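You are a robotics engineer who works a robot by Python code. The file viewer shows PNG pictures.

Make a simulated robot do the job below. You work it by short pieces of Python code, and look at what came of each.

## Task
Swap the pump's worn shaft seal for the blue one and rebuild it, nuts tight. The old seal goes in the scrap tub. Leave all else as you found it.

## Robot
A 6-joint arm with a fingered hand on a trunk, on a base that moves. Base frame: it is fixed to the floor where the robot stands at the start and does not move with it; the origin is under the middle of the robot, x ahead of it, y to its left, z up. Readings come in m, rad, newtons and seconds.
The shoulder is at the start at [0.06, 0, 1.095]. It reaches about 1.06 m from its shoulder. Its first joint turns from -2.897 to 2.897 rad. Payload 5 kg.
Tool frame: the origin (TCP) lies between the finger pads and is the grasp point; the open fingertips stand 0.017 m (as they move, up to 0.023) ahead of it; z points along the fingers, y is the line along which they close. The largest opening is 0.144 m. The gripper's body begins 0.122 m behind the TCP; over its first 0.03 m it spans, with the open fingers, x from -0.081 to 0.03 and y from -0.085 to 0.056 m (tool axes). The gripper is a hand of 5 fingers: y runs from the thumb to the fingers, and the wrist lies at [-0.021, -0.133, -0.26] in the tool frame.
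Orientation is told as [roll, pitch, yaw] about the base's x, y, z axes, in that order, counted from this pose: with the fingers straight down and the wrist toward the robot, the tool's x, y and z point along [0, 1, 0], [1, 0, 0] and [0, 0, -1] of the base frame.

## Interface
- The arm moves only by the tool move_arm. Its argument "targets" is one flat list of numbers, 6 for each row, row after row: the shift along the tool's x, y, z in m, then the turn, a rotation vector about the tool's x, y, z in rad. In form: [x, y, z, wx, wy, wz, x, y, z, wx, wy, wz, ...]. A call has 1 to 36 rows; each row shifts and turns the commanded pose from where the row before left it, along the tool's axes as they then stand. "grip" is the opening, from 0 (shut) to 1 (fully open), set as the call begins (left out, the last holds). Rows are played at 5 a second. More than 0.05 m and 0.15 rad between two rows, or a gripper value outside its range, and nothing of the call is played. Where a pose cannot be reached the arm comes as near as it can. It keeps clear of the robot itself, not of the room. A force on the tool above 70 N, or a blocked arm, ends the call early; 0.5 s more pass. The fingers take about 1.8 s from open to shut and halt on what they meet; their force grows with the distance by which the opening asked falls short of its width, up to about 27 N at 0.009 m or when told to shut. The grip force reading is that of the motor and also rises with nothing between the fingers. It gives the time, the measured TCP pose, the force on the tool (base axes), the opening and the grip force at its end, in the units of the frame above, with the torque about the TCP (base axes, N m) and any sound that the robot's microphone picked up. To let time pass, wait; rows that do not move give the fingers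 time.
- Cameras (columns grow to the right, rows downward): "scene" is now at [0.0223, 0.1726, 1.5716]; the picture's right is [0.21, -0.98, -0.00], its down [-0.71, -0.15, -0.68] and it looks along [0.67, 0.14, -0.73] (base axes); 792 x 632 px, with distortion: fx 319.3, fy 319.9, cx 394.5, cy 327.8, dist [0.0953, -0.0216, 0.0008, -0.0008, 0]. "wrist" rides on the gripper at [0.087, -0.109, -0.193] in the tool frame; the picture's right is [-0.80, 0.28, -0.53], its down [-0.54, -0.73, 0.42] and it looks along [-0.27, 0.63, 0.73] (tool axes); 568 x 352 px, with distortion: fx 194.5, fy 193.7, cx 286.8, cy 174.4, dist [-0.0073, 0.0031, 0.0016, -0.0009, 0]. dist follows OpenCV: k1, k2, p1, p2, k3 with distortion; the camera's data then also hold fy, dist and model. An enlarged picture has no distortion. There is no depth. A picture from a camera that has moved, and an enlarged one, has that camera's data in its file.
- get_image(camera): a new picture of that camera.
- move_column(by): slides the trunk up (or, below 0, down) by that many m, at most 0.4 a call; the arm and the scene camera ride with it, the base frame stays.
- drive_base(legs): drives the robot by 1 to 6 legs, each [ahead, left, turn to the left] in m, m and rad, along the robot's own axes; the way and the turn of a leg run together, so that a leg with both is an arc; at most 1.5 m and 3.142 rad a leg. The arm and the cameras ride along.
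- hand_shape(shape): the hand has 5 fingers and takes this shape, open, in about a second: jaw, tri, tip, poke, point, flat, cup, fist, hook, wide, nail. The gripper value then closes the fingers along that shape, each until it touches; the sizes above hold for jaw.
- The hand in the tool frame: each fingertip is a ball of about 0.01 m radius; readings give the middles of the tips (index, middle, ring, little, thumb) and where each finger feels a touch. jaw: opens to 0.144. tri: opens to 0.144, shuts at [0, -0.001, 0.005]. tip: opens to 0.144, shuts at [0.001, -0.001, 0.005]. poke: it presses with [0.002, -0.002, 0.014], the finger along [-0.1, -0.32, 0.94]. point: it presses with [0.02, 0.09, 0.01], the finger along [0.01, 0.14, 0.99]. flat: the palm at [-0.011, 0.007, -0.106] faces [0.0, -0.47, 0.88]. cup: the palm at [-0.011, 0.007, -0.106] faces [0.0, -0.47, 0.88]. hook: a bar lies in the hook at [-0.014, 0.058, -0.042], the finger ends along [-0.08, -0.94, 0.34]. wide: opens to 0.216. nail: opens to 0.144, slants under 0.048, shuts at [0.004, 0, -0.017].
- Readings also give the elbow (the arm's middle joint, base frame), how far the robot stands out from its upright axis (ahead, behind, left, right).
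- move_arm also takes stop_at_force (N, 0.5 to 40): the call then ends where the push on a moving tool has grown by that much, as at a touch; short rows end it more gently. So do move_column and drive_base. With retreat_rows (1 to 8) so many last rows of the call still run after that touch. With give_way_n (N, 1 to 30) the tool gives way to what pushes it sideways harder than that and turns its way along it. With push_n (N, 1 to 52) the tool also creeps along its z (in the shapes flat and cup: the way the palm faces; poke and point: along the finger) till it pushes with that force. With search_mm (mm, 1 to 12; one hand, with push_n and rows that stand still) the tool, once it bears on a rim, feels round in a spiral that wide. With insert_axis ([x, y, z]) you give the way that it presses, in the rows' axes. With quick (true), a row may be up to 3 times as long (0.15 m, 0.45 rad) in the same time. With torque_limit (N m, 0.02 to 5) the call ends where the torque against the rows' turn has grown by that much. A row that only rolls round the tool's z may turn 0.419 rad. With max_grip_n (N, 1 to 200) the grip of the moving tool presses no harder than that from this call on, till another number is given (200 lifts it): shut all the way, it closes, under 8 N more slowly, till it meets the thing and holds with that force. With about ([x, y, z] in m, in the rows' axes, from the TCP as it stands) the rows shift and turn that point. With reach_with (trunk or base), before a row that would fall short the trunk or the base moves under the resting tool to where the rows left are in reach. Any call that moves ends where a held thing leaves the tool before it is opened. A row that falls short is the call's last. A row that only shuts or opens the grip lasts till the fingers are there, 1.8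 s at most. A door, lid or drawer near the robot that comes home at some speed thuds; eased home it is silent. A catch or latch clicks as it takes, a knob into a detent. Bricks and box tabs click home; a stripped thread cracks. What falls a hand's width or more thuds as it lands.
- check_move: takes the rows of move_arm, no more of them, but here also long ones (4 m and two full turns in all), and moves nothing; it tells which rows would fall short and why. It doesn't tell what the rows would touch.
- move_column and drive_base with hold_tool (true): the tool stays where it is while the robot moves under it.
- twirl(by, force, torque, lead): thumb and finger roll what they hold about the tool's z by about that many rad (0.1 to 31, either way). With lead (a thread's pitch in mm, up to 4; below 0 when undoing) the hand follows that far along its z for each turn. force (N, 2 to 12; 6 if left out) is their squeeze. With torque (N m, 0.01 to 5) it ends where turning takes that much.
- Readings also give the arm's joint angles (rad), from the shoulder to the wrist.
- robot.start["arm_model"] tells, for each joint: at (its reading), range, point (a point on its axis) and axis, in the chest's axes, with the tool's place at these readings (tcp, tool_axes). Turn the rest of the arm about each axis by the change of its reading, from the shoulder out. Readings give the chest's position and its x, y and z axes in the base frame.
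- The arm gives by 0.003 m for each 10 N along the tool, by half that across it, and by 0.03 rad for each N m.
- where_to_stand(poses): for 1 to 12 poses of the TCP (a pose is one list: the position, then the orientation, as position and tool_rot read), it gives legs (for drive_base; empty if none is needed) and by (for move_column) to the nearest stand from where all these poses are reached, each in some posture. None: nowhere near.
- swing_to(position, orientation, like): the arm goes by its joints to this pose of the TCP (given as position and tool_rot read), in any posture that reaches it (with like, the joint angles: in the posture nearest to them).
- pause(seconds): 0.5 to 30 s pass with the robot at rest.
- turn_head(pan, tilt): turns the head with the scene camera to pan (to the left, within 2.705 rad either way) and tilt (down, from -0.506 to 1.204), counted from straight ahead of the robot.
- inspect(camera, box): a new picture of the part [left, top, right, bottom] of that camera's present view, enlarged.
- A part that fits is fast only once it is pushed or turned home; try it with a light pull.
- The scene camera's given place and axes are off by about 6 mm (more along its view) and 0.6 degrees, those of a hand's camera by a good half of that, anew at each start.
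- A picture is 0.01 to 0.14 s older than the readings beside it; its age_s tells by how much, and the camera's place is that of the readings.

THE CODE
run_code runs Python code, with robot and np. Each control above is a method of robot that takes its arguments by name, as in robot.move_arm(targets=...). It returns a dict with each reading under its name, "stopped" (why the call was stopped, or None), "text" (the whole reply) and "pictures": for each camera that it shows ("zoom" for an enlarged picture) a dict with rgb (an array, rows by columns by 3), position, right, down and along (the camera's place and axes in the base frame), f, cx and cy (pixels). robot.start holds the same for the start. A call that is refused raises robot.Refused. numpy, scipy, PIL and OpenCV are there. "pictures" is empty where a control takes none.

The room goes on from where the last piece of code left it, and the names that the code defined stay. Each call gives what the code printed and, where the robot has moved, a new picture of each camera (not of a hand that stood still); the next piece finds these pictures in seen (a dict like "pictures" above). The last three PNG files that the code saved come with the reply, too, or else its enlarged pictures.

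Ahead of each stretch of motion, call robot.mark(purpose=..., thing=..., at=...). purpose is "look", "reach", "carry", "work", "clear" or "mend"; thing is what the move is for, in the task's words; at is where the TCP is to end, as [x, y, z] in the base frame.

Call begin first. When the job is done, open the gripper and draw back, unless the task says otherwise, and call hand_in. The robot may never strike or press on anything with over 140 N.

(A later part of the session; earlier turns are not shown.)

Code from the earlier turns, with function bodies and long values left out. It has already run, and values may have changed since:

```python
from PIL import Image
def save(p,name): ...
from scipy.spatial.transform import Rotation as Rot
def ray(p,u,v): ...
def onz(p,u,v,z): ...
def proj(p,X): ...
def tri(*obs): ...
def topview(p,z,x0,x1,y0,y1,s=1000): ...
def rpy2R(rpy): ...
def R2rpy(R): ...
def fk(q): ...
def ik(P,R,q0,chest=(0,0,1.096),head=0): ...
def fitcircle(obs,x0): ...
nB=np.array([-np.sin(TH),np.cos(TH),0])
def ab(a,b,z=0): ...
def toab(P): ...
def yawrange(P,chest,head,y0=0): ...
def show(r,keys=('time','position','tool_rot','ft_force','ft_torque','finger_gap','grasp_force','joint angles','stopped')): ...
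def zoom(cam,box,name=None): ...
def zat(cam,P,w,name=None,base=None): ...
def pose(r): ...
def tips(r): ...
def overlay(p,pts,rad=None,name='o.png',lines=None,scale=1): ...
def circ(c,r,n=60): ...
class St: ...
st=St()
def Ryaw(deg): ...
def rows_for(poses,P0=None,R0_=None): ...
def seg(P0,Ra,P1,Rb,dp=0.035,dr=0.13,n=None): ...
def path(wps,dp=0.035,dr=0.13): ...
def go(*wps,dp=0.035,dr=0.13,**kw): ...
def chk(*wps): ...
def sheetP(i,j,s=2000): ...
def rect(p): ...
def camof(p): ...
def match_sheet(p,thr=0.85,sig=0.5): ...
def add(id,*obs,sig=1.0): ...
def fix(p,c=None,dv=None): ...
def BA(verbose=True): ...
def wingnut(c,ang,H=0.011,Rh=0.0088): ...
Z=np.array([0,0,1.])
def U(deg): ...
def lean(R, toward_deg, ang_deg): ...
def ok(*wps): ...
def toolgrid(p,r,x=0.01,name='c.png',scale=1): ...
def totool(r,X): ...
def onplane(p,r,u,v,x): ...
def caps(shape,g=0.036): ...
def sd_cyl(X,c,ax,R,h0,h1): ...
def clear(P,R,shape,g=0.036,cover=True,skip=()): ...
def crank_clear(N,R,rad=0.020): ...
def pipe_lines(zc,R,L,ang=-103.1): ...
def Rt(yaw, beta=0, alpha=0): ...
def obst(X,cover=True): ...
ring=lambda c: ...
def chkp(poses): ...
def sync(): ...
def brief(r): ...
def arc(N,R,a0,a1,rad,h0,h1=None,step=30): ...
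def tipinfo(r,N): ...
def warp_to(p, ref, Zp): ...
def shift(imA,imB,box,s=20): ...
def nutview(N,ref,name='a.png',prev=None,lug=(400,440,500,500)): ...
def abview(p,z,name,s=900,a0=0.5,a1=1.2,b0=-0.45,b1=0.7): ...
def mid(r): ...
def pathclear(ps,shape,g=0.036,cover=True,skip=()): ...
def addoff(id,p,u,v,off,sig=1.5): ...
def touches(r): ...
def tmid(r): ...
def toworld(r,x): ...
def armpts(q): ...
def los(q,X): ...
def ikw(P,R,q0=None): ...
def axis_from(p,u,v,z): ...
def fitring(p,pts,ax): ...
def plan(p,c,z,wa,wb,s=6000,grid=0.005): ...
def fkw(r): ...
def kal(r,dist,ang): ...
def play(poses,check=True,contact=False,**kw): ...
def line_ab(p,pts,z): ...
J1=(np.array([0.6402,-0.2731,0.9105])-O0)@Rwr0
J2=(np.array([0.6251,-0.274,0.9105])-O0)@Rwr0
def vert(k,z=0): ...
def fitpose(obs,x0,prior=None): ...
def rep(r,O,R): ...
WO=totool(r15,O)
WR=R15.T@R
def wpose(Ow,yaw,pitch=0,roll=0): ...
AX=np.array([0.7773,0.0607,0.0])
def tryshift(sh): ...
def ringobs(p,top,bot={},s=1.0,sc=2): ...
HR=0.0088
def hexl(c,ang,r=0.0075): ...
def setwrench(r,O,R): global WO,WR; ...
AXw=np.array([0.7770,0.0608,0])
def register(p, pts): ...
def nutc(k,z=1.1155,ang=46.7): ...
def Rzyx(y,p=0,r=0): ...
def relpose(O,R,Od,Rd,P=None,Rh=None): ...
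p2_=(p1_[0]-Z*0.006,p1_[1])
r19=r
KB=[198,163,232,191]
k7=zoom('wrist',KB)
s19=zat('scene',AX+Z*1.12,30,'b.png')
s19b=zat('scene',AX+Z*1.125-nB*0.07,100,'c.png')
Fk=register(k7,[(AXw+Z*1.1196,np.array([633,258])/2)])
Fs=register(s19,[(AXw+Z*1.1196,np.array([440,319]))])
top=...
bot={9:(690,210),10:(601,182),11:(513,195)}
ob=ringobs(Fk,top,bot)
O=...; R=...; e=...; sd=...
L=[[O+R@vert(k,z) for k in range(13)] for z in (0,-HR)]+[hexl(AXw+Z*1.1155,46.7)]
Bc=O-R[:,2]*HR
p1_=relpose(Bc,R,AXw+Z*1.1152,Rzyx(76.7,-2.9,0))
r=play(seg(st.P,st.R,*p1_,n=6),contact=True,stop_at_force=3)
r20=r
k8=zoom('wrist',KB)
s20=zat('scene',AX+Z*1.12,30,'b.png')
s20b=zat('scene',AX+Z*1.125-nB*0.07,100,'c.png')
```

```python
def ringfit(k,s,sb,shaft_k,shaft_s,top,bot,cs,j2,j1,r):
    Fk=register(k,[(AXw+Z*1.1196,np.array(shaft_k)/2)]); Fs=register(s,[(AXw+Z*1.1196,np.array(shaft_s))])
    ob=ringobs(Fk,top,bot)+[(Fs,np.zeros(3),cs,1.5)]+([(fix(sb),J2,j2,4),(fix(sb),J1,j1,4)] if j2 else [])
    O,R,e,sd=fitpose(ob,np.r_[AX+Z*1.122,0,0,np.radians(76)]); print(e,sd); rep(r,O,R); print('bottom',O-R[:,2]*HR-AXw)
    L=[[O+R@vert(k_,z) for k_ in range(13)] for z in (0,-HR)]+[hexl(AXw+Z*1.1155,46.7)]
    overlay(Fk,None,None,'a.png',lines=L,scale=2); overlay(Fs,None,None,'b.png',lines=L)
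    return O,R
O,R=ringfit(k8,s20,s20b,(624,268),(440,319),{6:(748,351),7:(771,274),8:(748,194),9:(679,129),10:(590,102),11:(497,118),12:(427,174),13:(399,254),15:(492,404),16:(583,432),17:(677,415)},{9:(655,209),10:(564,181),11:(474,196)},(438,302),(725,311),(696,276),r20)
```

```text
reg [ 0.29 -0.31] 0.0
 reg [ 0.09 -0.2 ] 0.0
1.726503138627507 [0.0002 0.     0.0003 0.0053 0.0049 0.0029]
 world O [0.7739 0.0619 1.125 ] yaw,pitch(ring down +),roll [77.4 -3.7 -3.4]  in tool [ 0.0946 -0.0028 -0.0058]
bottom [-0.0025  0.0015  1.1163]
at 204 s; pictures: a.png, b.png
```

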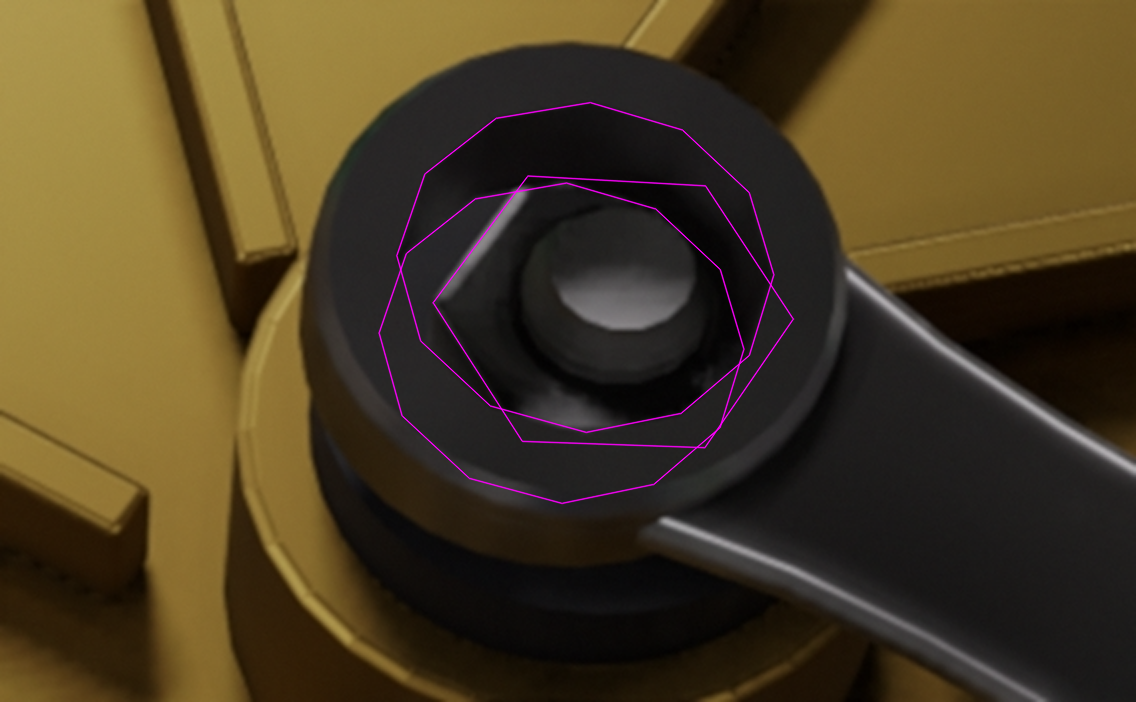

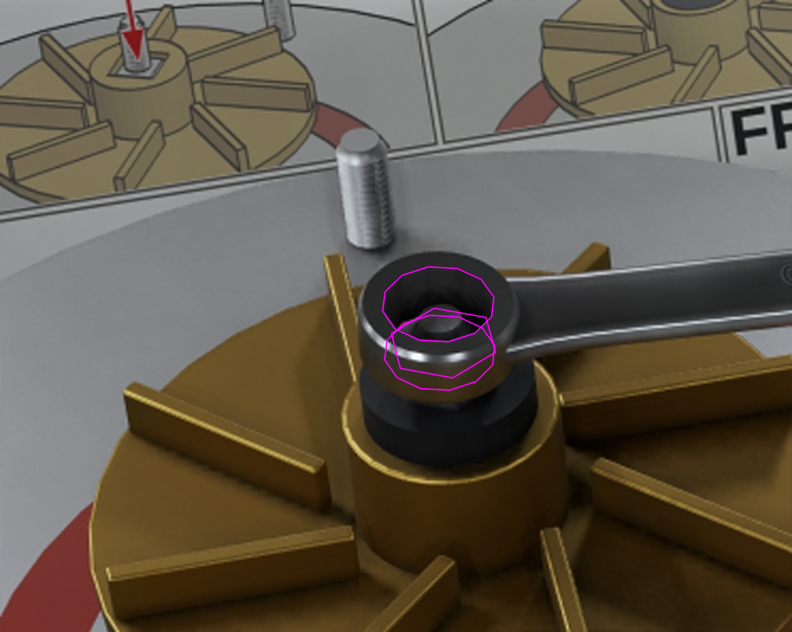

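```python
Bc=O-R[:,2]*HR
p1_=relpose(Bc,R,AXw+Z*1.1170,Rzyx(76.7,-0.5,0))
r=play(seg(st.P,st.R,*p1_,n=4),contact=True,stop_at_force=3); brief(r); r21=r
k9=zoom('wrist',KB); s21=zat('scene',AX+Z*1.12,30,'b.png'); s21b=zat('scene',AX+Z*1.125-nB*0.07,100,'c.png')
Image.fromarray(k9['rgb']).resize((1136,702),Image.BICUBIC).save('a.png')
```

```text
t 205.5 P [0.7556, -0.0293, 1.1112] rot [  5.6   7.4 -12.8] F [-0.3, -0.4, -1.6] T [0.0, 0.0, -0.03] gap 0.0001 gf 26.7 stop None ['touch: [[0.0029, 0.002, -0.009], -, -, -, [0.0008, -0.0102, -0.0058]]']
at 205 s; pictures: scene, wrist, b.png, c.png, a.png
```

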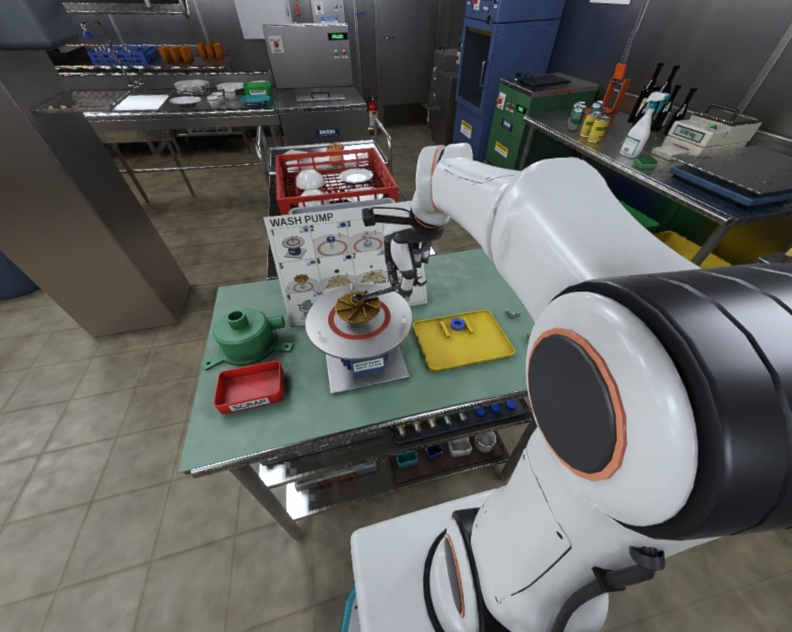

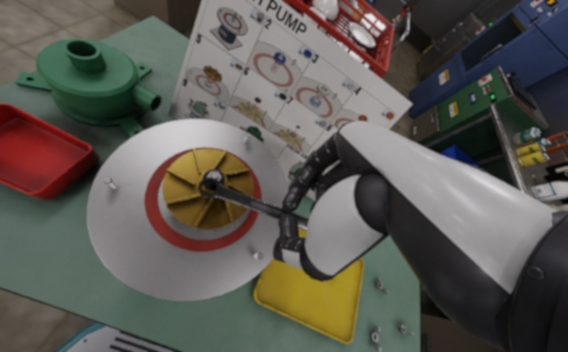

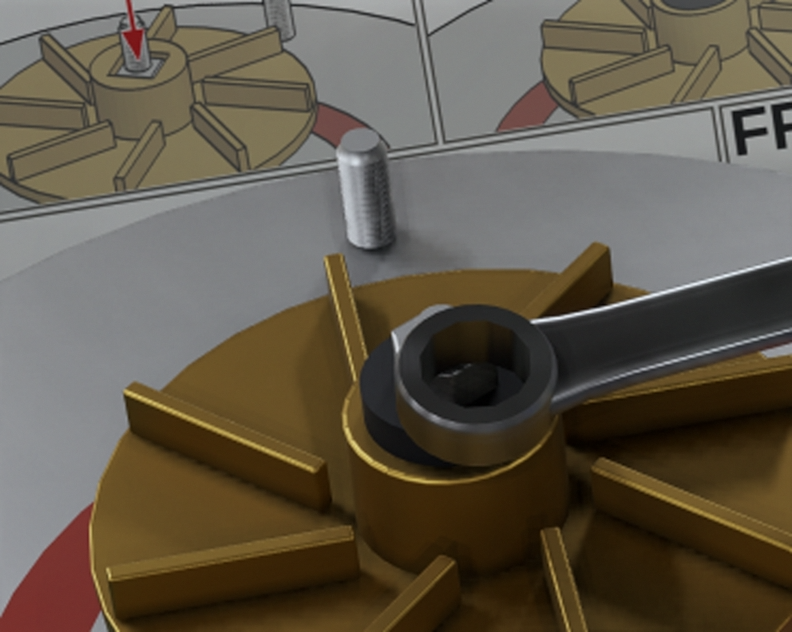

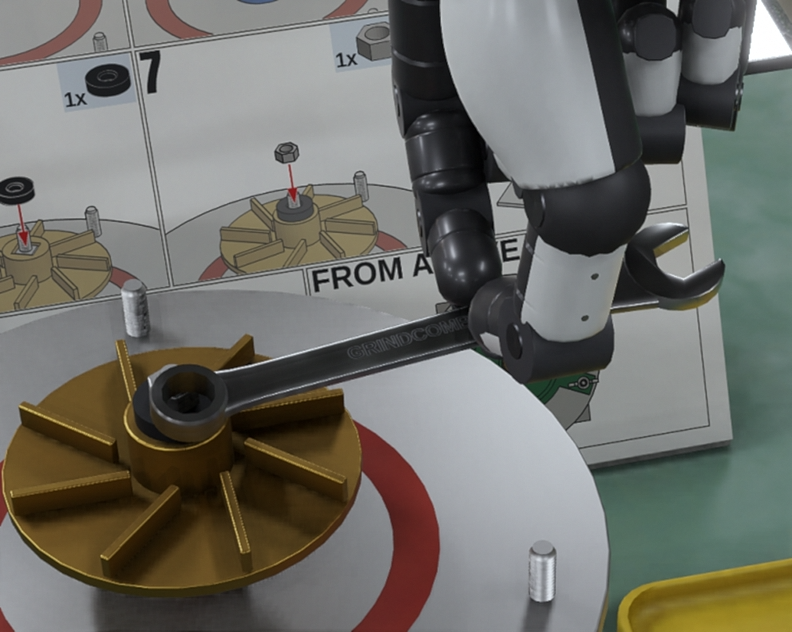

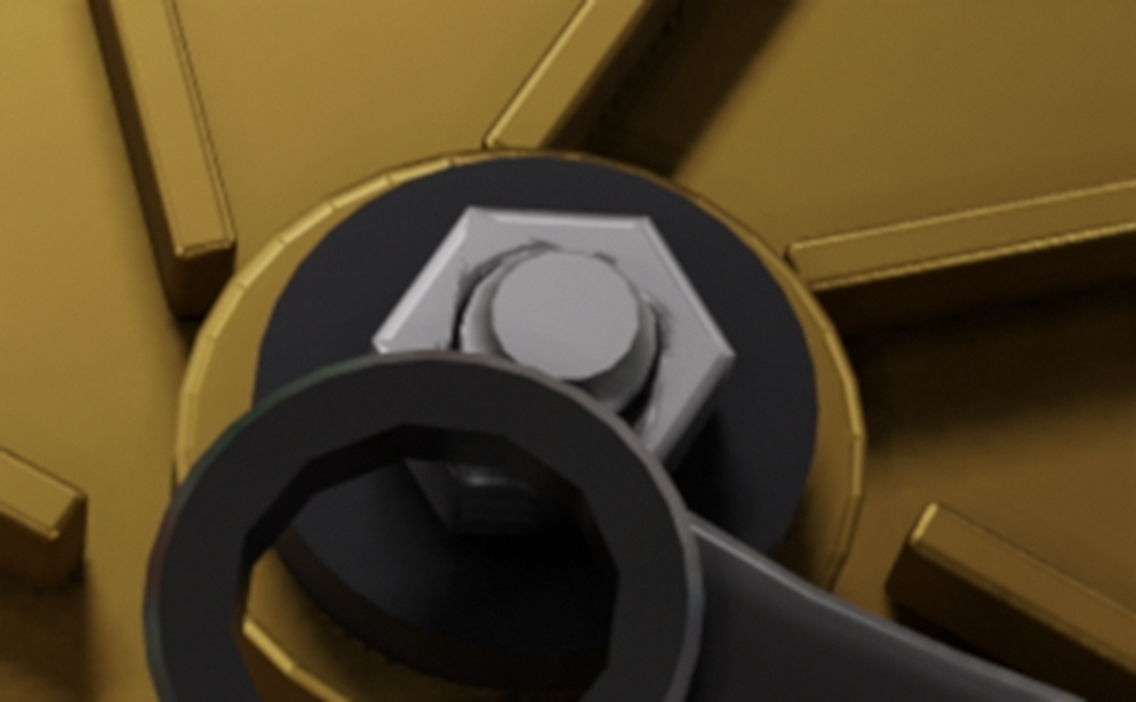

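```python
print(r21['fingertips'])
k10=zoom('wrist',[194,170,230,200]); Image.fromarray(k10['rgb']).resize((1136,702),Image.BICUBIC).save('a.png')
g=zat('wrist',toworld(r21,[0.004,0,-0.01]),50); Image.fromarray(g['rgb']).resize((1136,702),Image.BICUBIC).save('b.png')
sg=zat('scene',toworld(r21,[0.004,0,-0.01]),25,'c.png')
```

```text
[[0.0064, 0.0088, -0.0157], [-0.012, -0.0027, -0.0821], [-0.0357, -0.0063, -0.0919], [-0.0524, -0.0078, -0.1005], [0.0009, -0.0159, -0.0169]]
at 205 s; pictures: a.png, b.png, c.png
```

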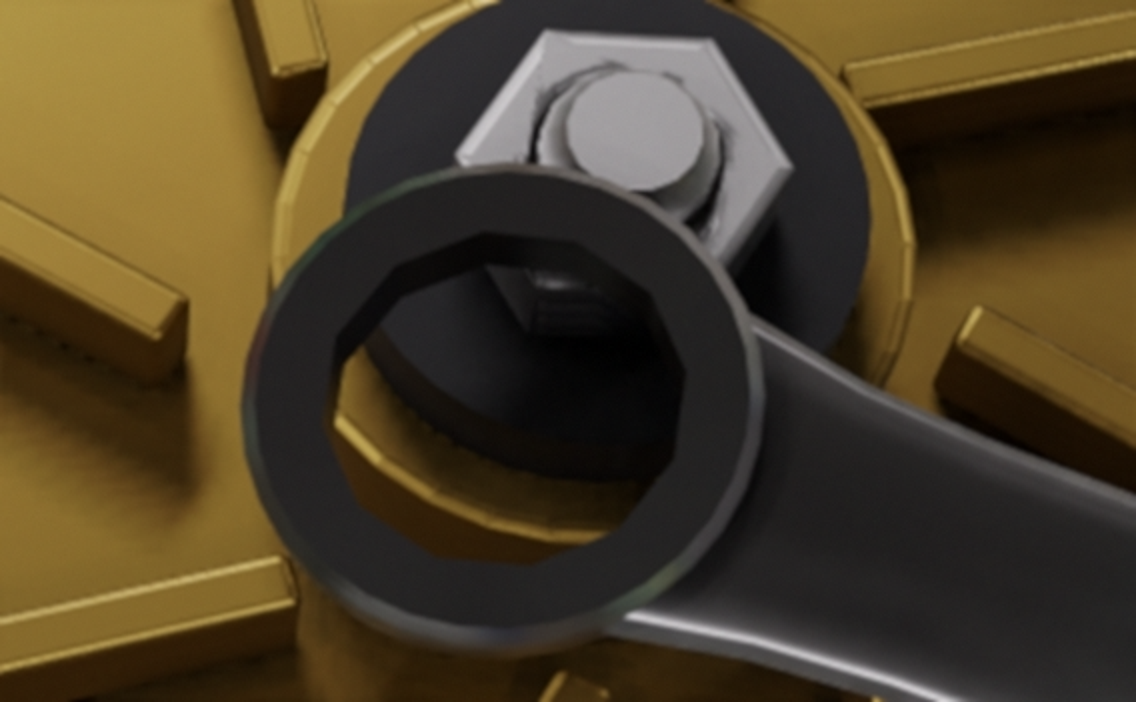

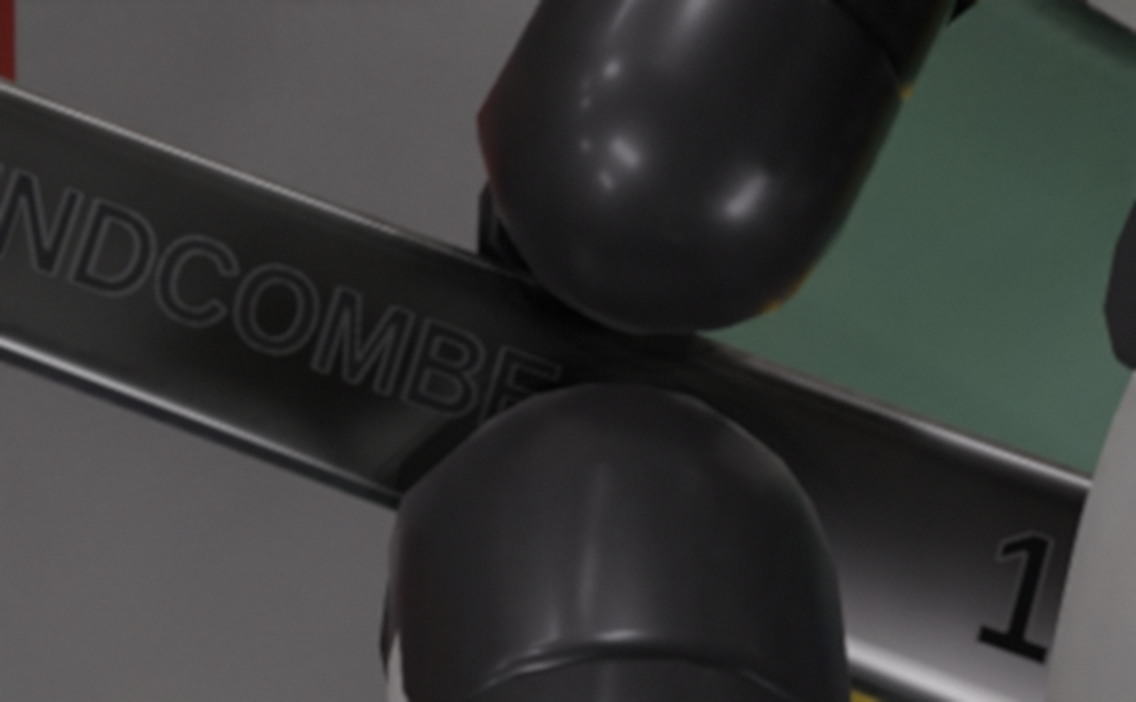

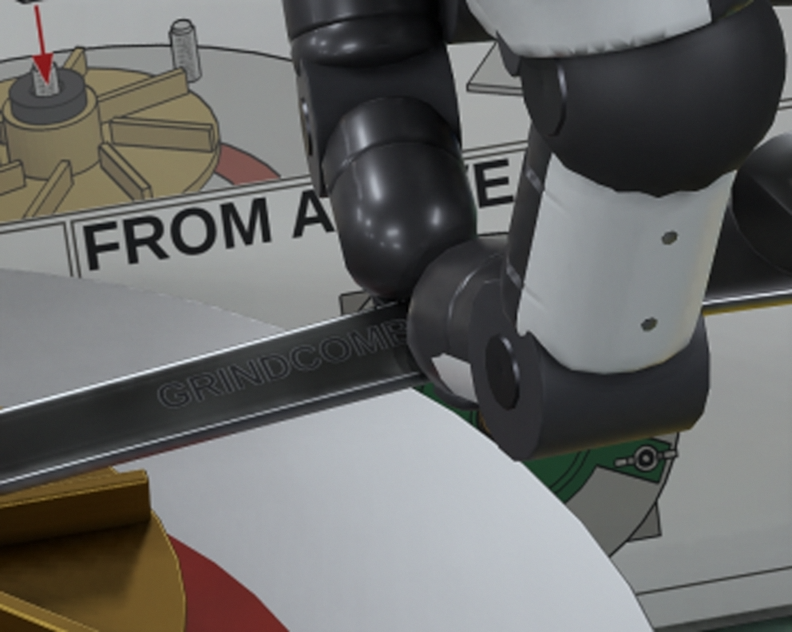

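```python
top={6:(670,463),7:(684,377),8:(651,294),9:(577,241),10:(485,232),11:(393,266),12:(338,339),13:(324,429),14:(357,511),15:(435,561),16:(530,565),17:(614,532)}
O,R=ringfit(k10,s21,s21b,(635,131),(440,319),top,{10:(486,263),11:(400,298),12:(344,366)},(475,363),(722,260),(688,226),r21)
setwrench(r21,O,R); print(WO,Rot.from_matrix(WR@np.diag([1,-1,-1])).as_euler('xyz',degrees=True),toab(AXw))
```

```text
reg [-0.29 -0.31] 0.0
 reg [ 0.15 -0.1 ] 0.0
2.6994503122450624 [0.0001 0.     0.0003 0.0061 0.006  0.0028]
 world O [0.7616 0.0619 1.1235] yaw,pitch(ring down +),roll [ 85.4   0.6 -12.2]  in tool [ 0.0909 -0.0159 -0.0015]
bottom [-0.0136  0.0009  1.1149]
[ 0.0909 -0.0159 -0.0015] [-18.7972  -7.2133  -8.1696] [0.743  0.2353]
at 205 s; pictures: a.png, b.png
```

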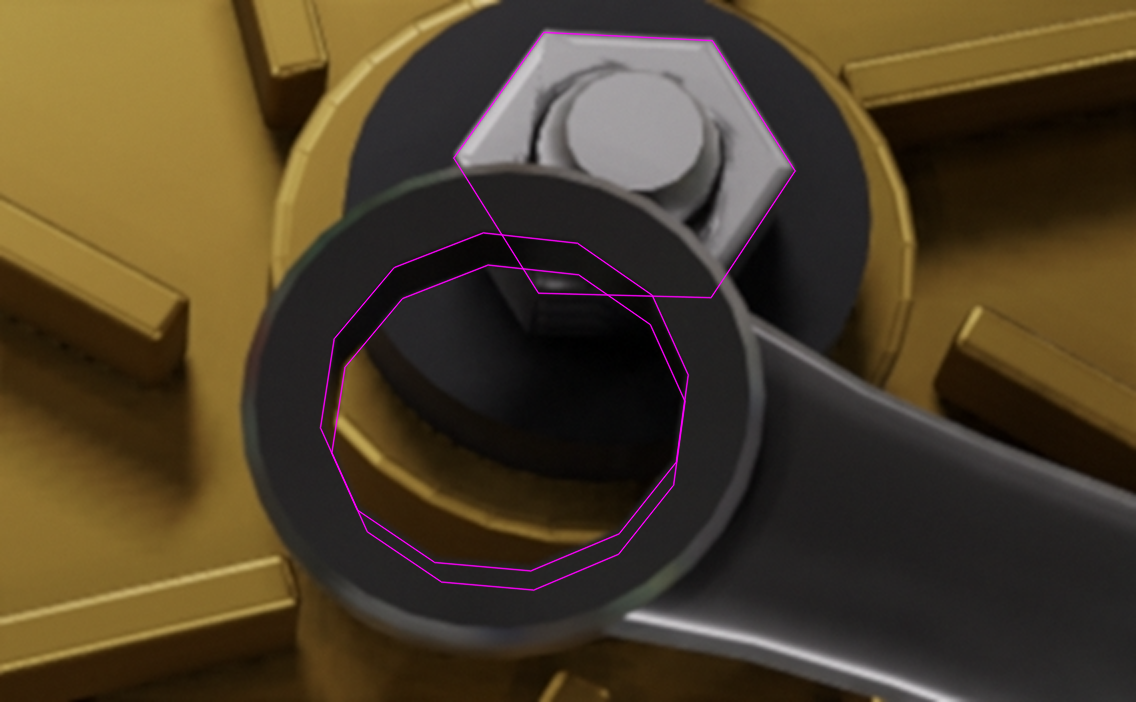

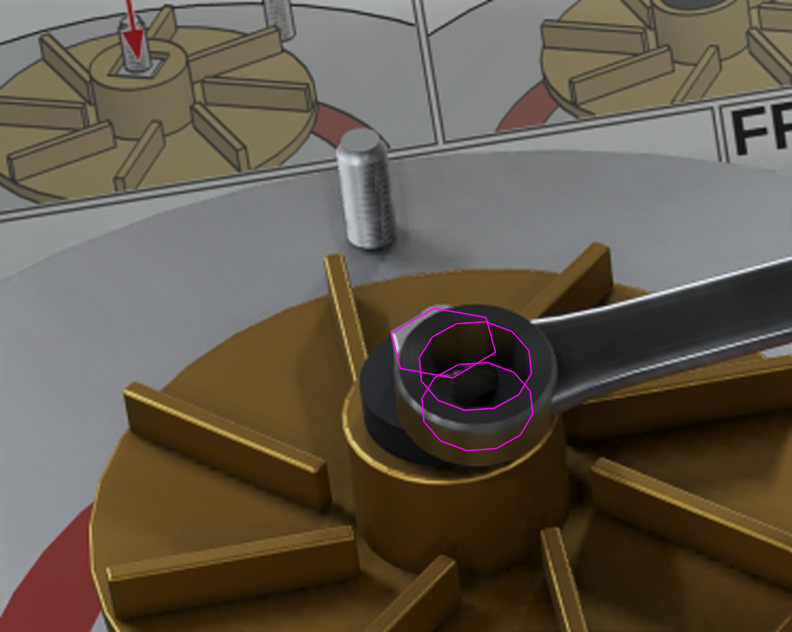

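```python
PK=U(85.4); PKn=U(85.4-90)
Opk=AXw+PKn*0.067-PK*0.012+Z*(1.0496+HR)
robot.mark(purpose="mend",thing="wrench",at=list(relpose(O,R,Opk,R)[0]))
Rpk=Rzyx(85.4,0.6,-8)
w1_=relpose(O,R,O+Z*0.014,R); w2_=relpose(O,R,np.r_[Opk[:2],1.136],Rpk); w3_=relpose(O,R,Opk+Z*0.012,Rpk)
ps=seg(st.P,st.R,*w1_,n=3)+seg(*w1_,*w2_,n=6)+seg(*w2_,*w3_,n=6)
r=play(ps); brief(r); r22=r
k11=zoom('wrist',[194,165,230,200]); Image.fromarray(k11['rgb']).resize((1136,702),Image.BICUBIC).save('a.png')
Op=toworld(r,WO); Rp_=pose(r)[1]@WR
L=[[Op+Rp_@vert(k,z) for k in range(13)] for z in (0,-HR)]+[[Op,Op+Rp_@J1],[Op,Op+Rp_@J2]]
overlay(fix(k11),None,None,'a.png',lines=L,scale=2)
s22b=zat('scene',Op-PK*0.07,110); overlay(fix(s22b),None,None,'b.png',lines=L); print(Op,Opk)
```

```text
t 209.6 P [0.8373, -0.0474, 1.0568] rot [  4.9  11.5 -12.9] F [-0.4, 0.4, -0.9] T [0.02, 0.0, 0.0] gap 0.0001 gf 26.8 stop None ['touch: [[0.0063, -0.0014, -0.0139], -, -, -, [0.004, -0.0085, -0.0054]]']
[0.844  0.0438 1.0691] [0.8428 0.0435 1.0584]
at 210 s; pictures: scene, wrist, a.png, b.png
```

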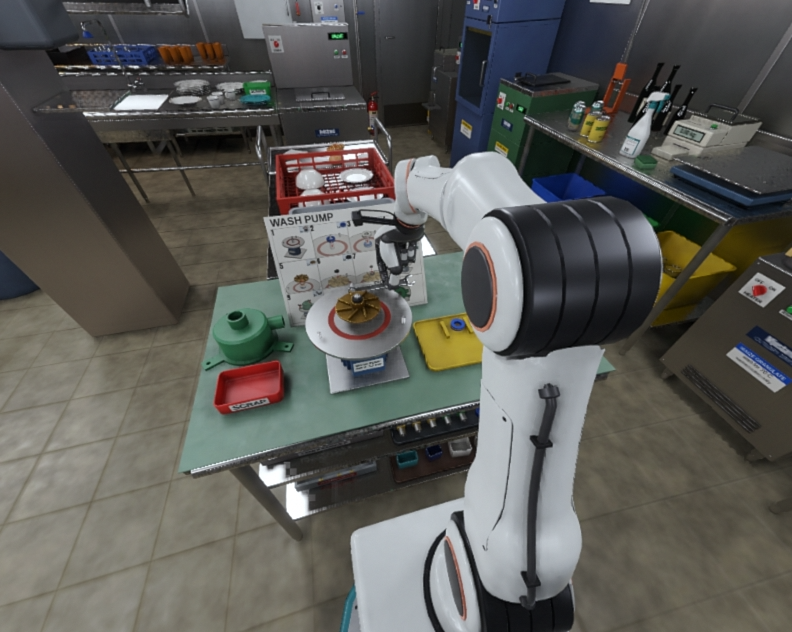

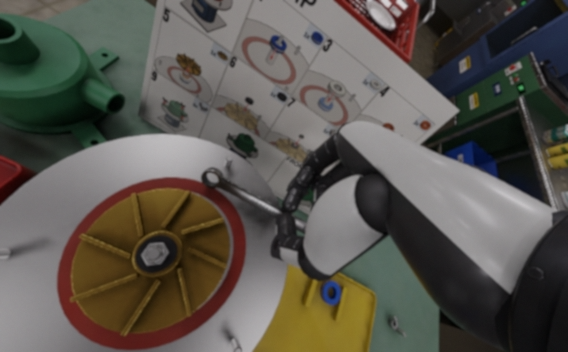

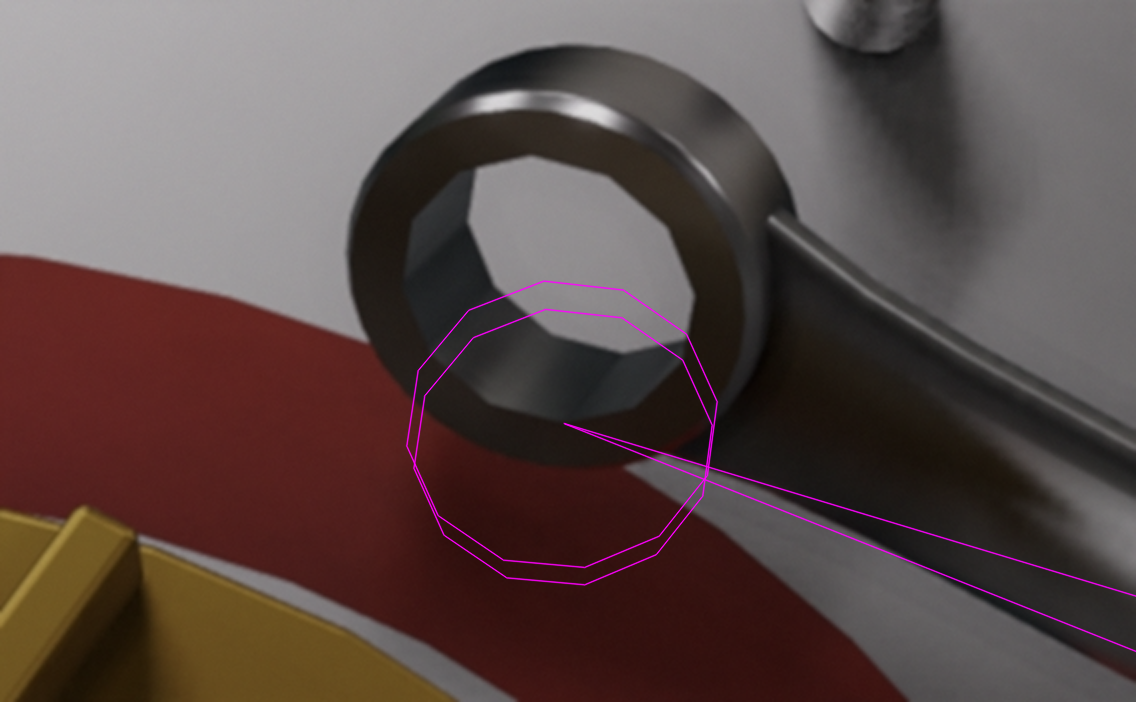

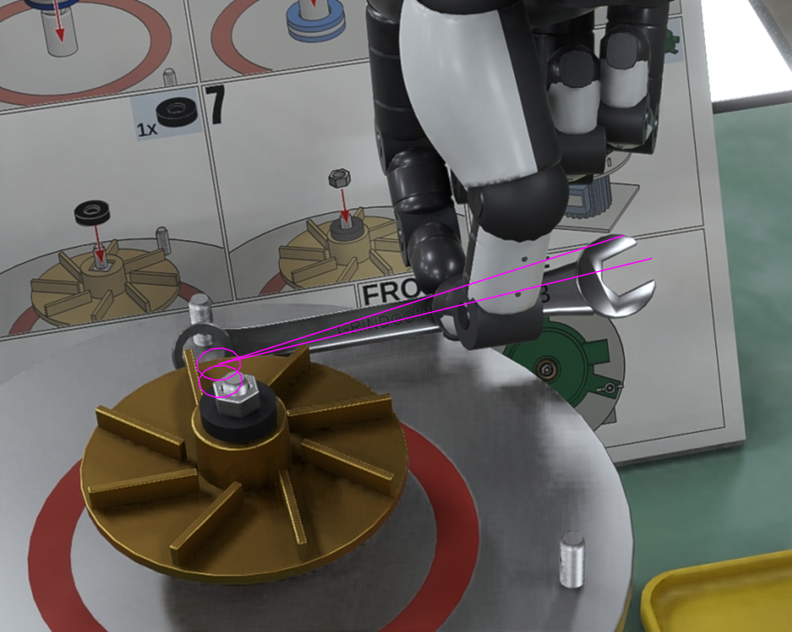

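```python
ps=robot.get_image(camera='scene')['pictures']['scene']; pw=robot.get_image(camera='wrist')['pictures']['wrist']
Image.fromarray(ps['rgb']).save('a.png')
s23=zat('scene',np.array([0.83,0.0,1.06]),110,'b.png',base=ps)
w23=zat('wrist',np.array([0.84,0.0,1.06]),300,'c.png',base=pw)
```

```text
at 210 s; pictures: a.png, b.png, c.png
```

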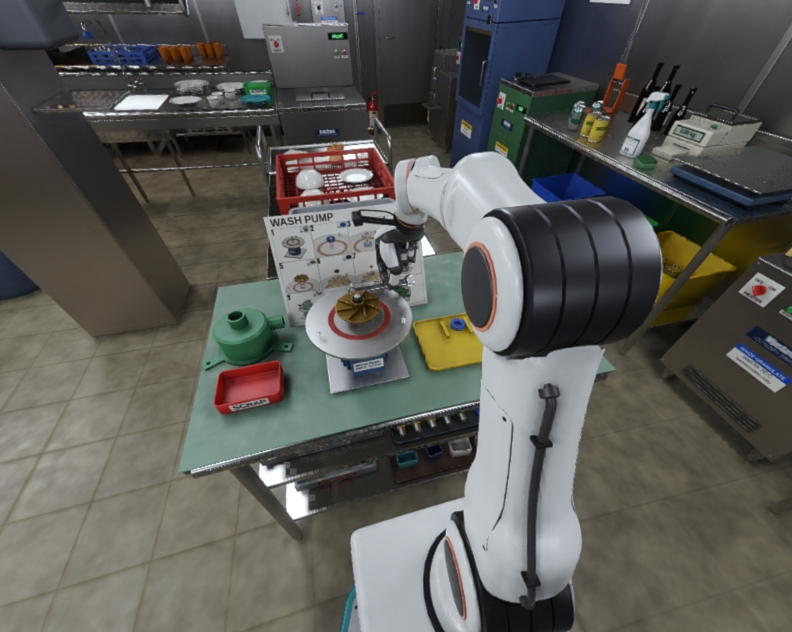

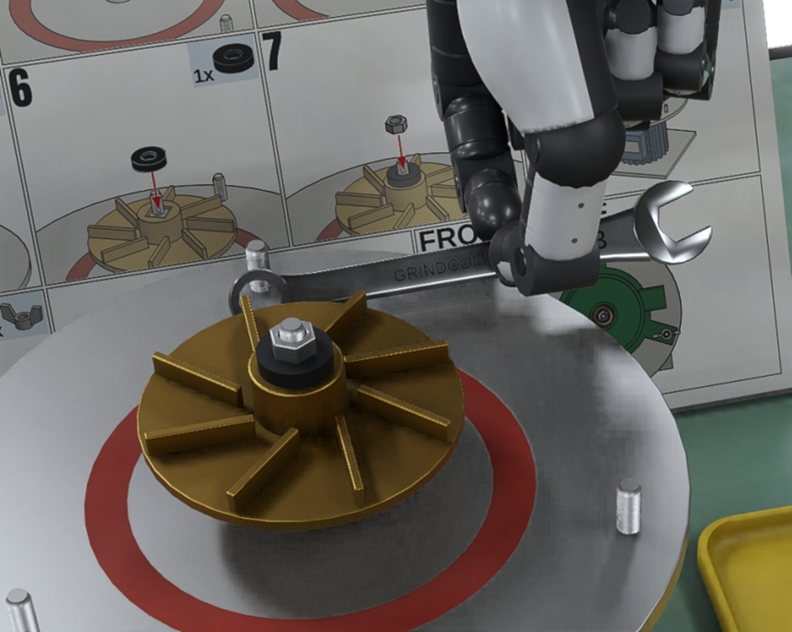

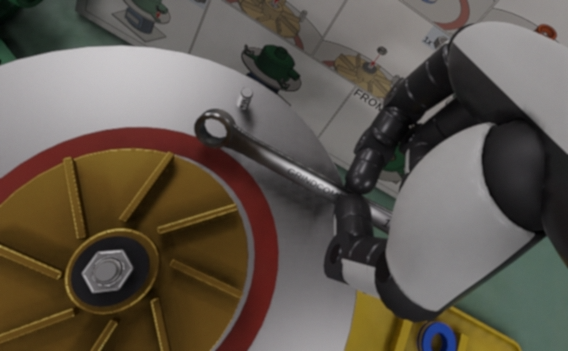

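```python
S=fix(s23); W=fix(w23)
NUT=np.array([0.7770,0.0608,1.1196])
print('stud B top',tri((S,257,245),(W,246,93)),'shaft',tri((S,293,325),(W,108,269)))
print('ring',tri((S,258,295),(W,214,128)))
rg=tri((S,258,295),(W,214,128))[0]
r=st.r
print('tips',toworld(r,np.array(r['fingertips'][0])),toworld(r,np.array(r['fingertips'][4])))
print('touch',toworld(r,np.array([0.0063,-0.0014,-0.0139])),toworld(r,np.array([0.004,-0.0085,-0.0054])))
# jaw centre at 0.155 from ring on the scene ray
o,d=ray(S,678,222)
ts=np.linspace(0.8,1.1,3001); X=o+ts[:,None]*d; e=np.abs(np.linalg.norm(X-rg,axis=1)-0.152); 
for i in np.argsort(e)[:6]: print(X[i].round(4),e[i].round(4))
# handle line from the wrist view
for uv in [(310,178),(380,217)]:
    print([onz(W,*uv,z).round(4) for z in (1.060,1.065,1.070)])
for uv in [(440,271)]:
    print([onz(S,*uv,z).round(4) for z in (1.060,1.065,1.070)])
print(tri((S,440,271),(W,310,178)))
print(J1,J2,HR)
```

```text
stud B top (array([0.8781, 0.0364, 1.0708]), [0.0001, 0.0001]) shaft (array([0.7778, 0.0607, 1.1184]), [0.0005, 0.0005])
ring (array([0.8521, 0.0466, 1.071 ]), [0.0, 0.0])
tips [ 0.8467 -0.0445  1.0749] [ 0.826  -0.0428  1.075 ]
touch [ 0.8399 -0.0428  1.0712] [ 0.8311 -0.0424  1.0641]
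[ 0.8222 -0.1024  1.0681] 0.0
[ 0.8221 -0.1024  1.0682] 0.0
[ 0.8223 -0.1025  1.068 ] 0.0
[ 0.8221 -0.1023  1.0682] 0.0
[ 0.8223 -0.1025  1.068 ] 0.0001
[ 0.822  -0.1023  1.0683] 0.0001
[array([ 0.8425, -0.0152,  1.06  ]), array([ 0.8412, -0.014 ,  1.065 ]), array([ 0.8399, -0.0128,  1.07  ])]
[array([ 0.8303, -0.0661,  1.06  ]), array([ 0.8293, -0.0637,  1.065 ]), array([ 0.8283, -0.0613,  1.07  ])]
[array([ 0.8468, -0.0196,  1.06  ]), array([ 0.8411, -0.0171,  1.065 ]), array([ 0.8353, -0.0147,  1.07  ])]
(array([ 0.8408, -0.0154,  1.0653]), [0.0015, 0.0015])
[-0.1577 -0.0095 -0.0032] [-0.1624  0.0049 -0.0032] 0.0088
at 210 s; pictures: none, as the robot has not moved
```

```python
rg=np.array([0.8521,0.0466,1.071])
D=Rot.from_euler('z',6.0,degrees=True).as_matrix()
tgt=np.array([0.8400,0.0470,1.071])
Pn=tgt+D@(st.P-rg); Rn=D@st.R
print(Pn)
robot.mark(purpose='mend',thing='wrench',at=[float(x) for x in Pn-Z*0.011])
r=go((Pn-Z*0.005,Rn,0.006))
brief(r)
r=go((Pn-Z*0.016,Rn,0.002),stop_at_force=2.0,contact=True)
brief(r)
ps=robot.get_image(camera='scene')['pictures']['scene']; pw=robot.get_image(camera='wrist')['pictures']['wrist']
s24=zat('scene',np.array([0.83,0.0,1.06]),110,'b.png',base=ps)
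w24=zat('wrist',np.array([0.84,0.0,1.06]),200,'c.png',base=pw)
```

```text
[ 0.8353 -0.0484  1.0568]
t 210.8 P [0.835, -0.0481, 1.052] rot [ 5.3 11.4 -7. ] F [-0.3, 0.6, -0.7] T [0.01, -0.02, 0.02] gap 0.0001 gf 26.5 stop None ['touch: [[0.006, -0.0015, -0.014], -, -, -, [0.0034, -0.0096, -0.0056]]']
t 212.4 P [0.8359, -0.048, 1.0441] rot [ 5.  11.5 -7.1] F [-0.7, -0.1, 0.0] T [0.09, 0.0, 0.01] gap 0.0001 gf 27.3 stop stopped in row 6: the force on the tool changed by as much as was asked; the commanded pose now lies on the row's line, as far along as the tool got ['touch: [[0.0065, -0.0018, -0.0143], -, -, -, [0.0035, -0.009, -0.005]]', "stopped in row 6: the force on the tool changed by as much as was asked; the commanded pose now lies on the row's line, as far along as the tool got"]
at 212 s; pictures: scene, wrist, b.png, c.png
```

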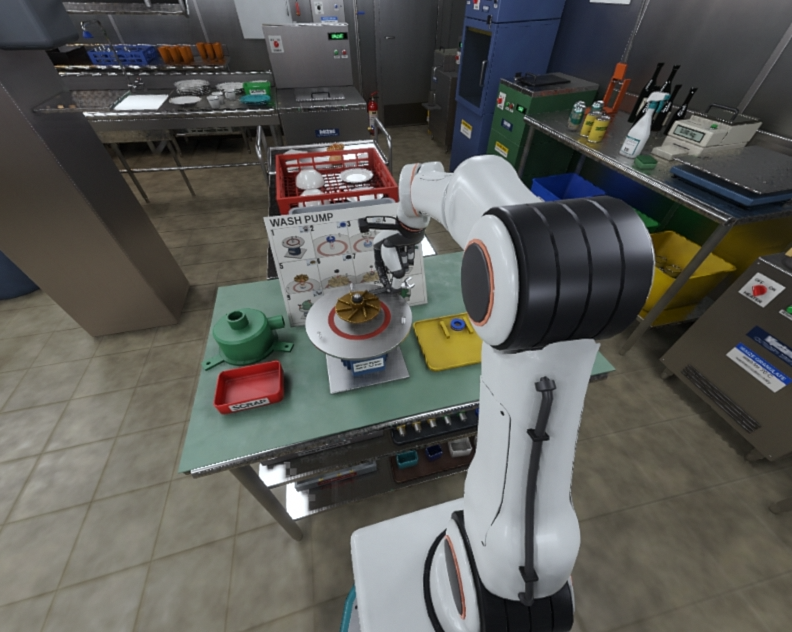

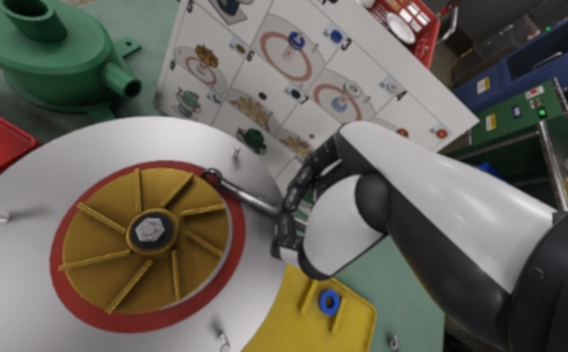

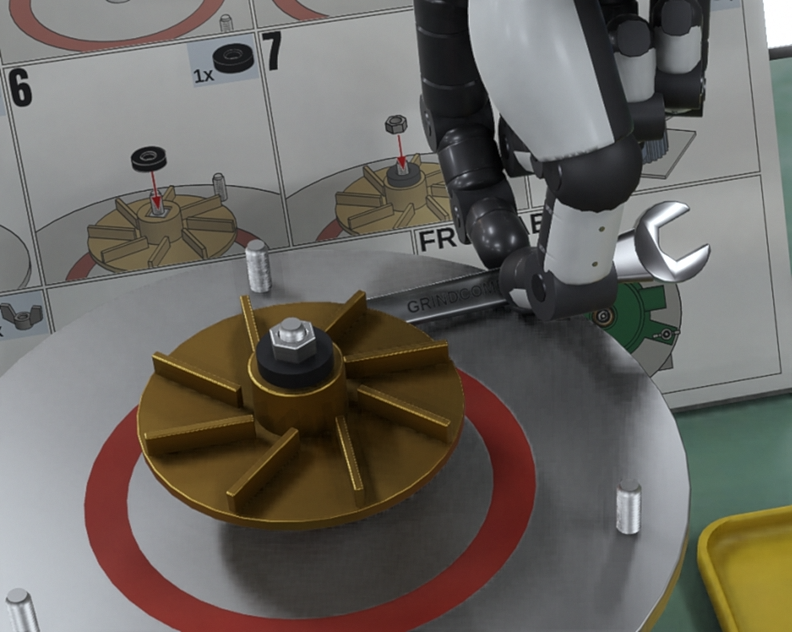

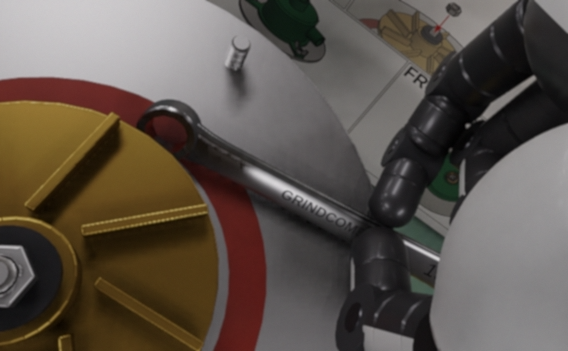

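```python
r=play([(st.P,st.R)]*3,grip=0.2,contact=True,check=False)
brief(r)
ps=robot.get_image(camera='scene')['pictures']['scene']; pw=robot.get_image(camera='wrist')['pictures']['wrist']
s25=zat('scene',np.array([0.83,0.0,1.06]),110,'b.png',base=ps)
w25=zat('wrist',np.array([0.84,0.0,1.06]),200,'c.png',base=pw)
```

```text
t 214.2 P [0.8359, -0.0479, 1.0441] rot [ 4.8 11.6 -7.2] F [0.8, -0.4, -0.4] T [0.0, -0.01, 0.0] gap 0.0301 gf 0.0 stop None ['mean force: [0.27, 0.07, 0.14]']
at 214 s; pictures: scene, wrist, b.png, c.png
```

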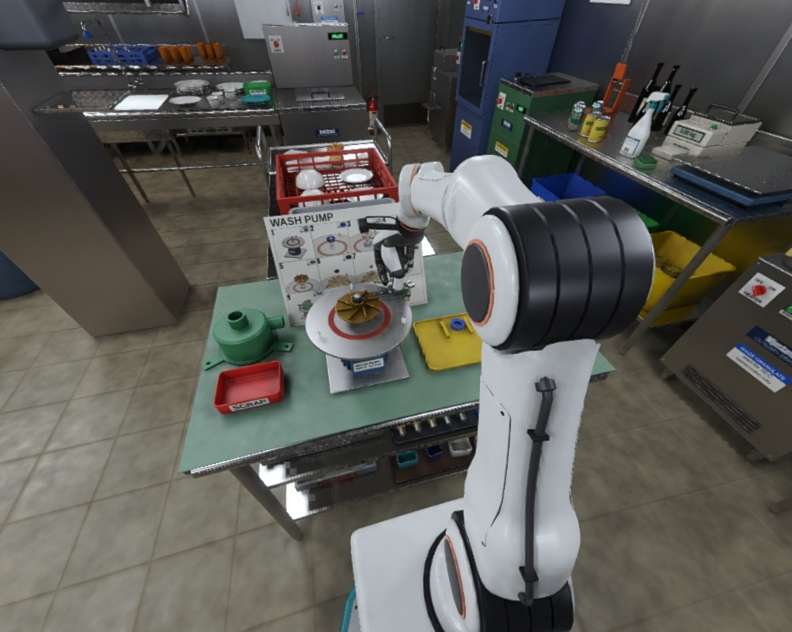

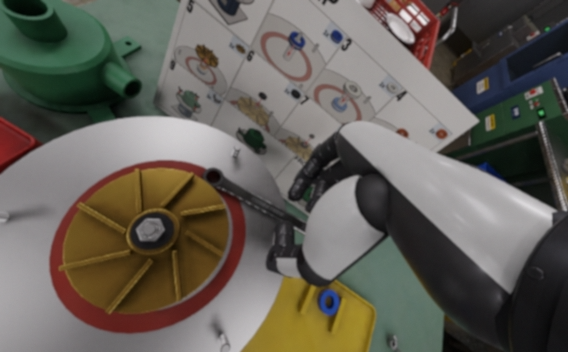

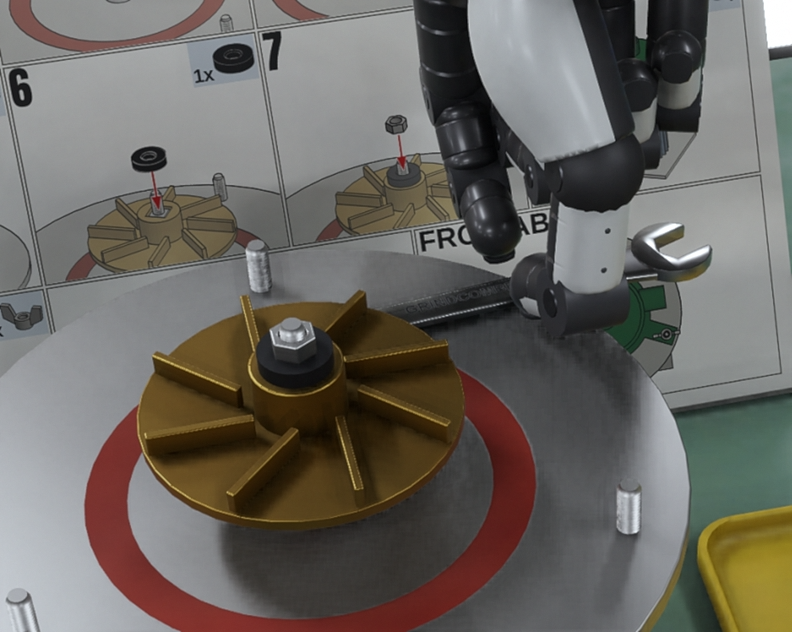

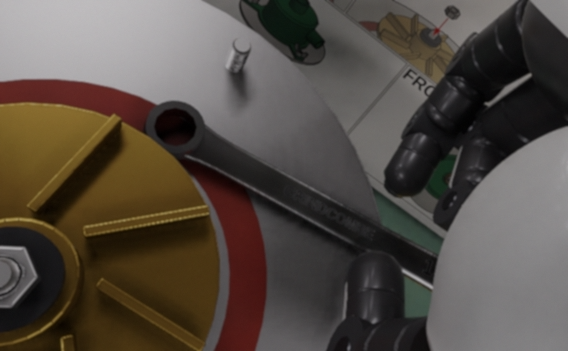

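```python
pw=robot.get_image(camera='wrist')['pictures']['wrist']
k12=zat('wrist',np.array([0.843,0.045,1.058]),60,'a.png',base=pw)
k13=zat('wrist',np.array([0.835,-0.04,1.054]),90,'b.png',base=pw)
s26=zat('scene',np.array([0.83,-0.09,1.054]),40,'c.png')
```

```text
at 214 s; pictures: a.png, b.png, c.png
```

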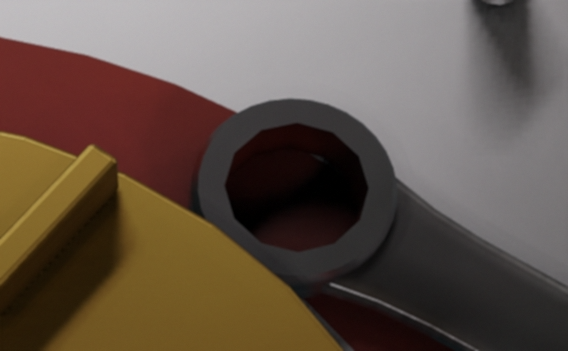

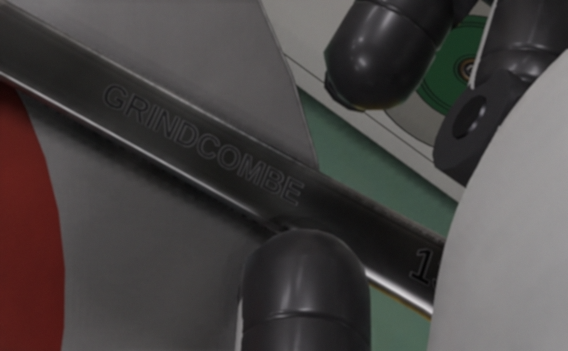

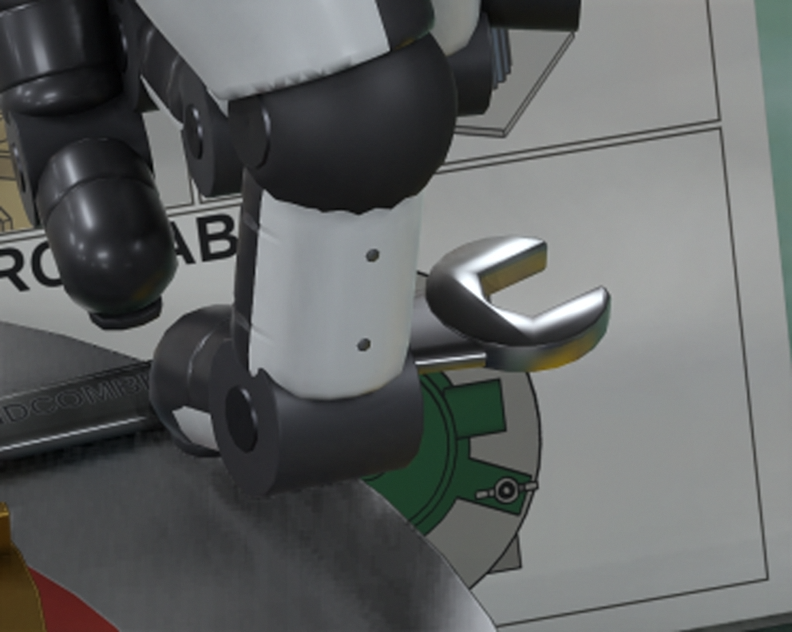

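```python
K=fix(k12); K2=fix(k13); S=fix(s26)
vs=[(360,219),(334,244),(297,253),(259,243),(233,218),(224,187),(234,155),(260,131),(297,123),(335,132),(360,157),(368,188)]
for z in (1.0575,1.0584,1.060):
    X=np.array([onz(K,u,v,z) for u,v in vs]); c=X.mean(0); print(z,c.round(4),np.linalg.norm((X-c)[:,:2],axis=1).mean().round(5), (np.degrees(np.arctan2(*(X-c)[:,1::-1].T))%30).round(0))
for z in (1.053,1.0545,1.056):
    print(z,'far',onz(K2,60,15,z).round(4),onz(K2,440,233,z).round(4),'near',onz(K2,0,68,z).round(4),onz(K2,430,305,z).round(4))
    print('  jaw',onz(S,545,241,z+0.001).round(4),onz(S,606,288,z+0.001).round(4))
print('plate edge',onz(K2,316,165,1.0496).round(4),np.linalg.norm(onz(K2,316,165,1.0496)[:2]-AXw[:2]))
W=fix(w25); print('stud B',onz(W,241,44,1.0708).round(4))
```

```text
1.0575 [0.8423 0.0444 1.0575] 0.00753 [25. 24. 23. 22. 23. 25. 25. 25. 24. 23. 23. 24.]
1.0584 [0.842  0.0444 1.0584] 0.0075 [25. 24. 23. 22. 23. 25. 25. 25. 24. 23. 23. 24.]
1.06 [0.8415 0.0443 1.06  ] 0.00744 [25. 24. 23. 22. 23. 25. 25. 25. 24. 23. 23. 24.]
1.053 far [0.8471 0.0098 1.053 ] [ 0.8357 -0.0733  1.053 ] near [0.8341 0.0159 1.053 ] [ 0.8221 -0.0746  1.053 ]
  jaw [ 0.8355 -0.1128  1.054 ] [ 0.8204 -0.1154  1.054 ]
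1.0545 far [0.8466 0.0099 1.0545] [ 0.8352 -0.0725  1.0545] near [0.8337 0.016  1.0545] [ 0.8217 -0.0739  1.0545]
  jaw [ 0.8338 -0.1119  1.0555] [ 0.8187 -0.1144  1.0555]
1.056 far [0.8461 0.0101 1.056 ] [ 0.8348 -0.0718  1.056 ] near [0.8333 0.0161 1.056 ] [ 0.8214 -0.0731  1.056 ]
  jaw [ 0.8322 -0.1109  1.057 ] [ 0.8171 -0.1134  1.057 ]
plate edge [ 0.84   -0.0462  1.0496] 0.12419039524053002
stud B [0.8784 0.0355 1.0708]
at 214 s; pictures: none, as the robot has not moved
```

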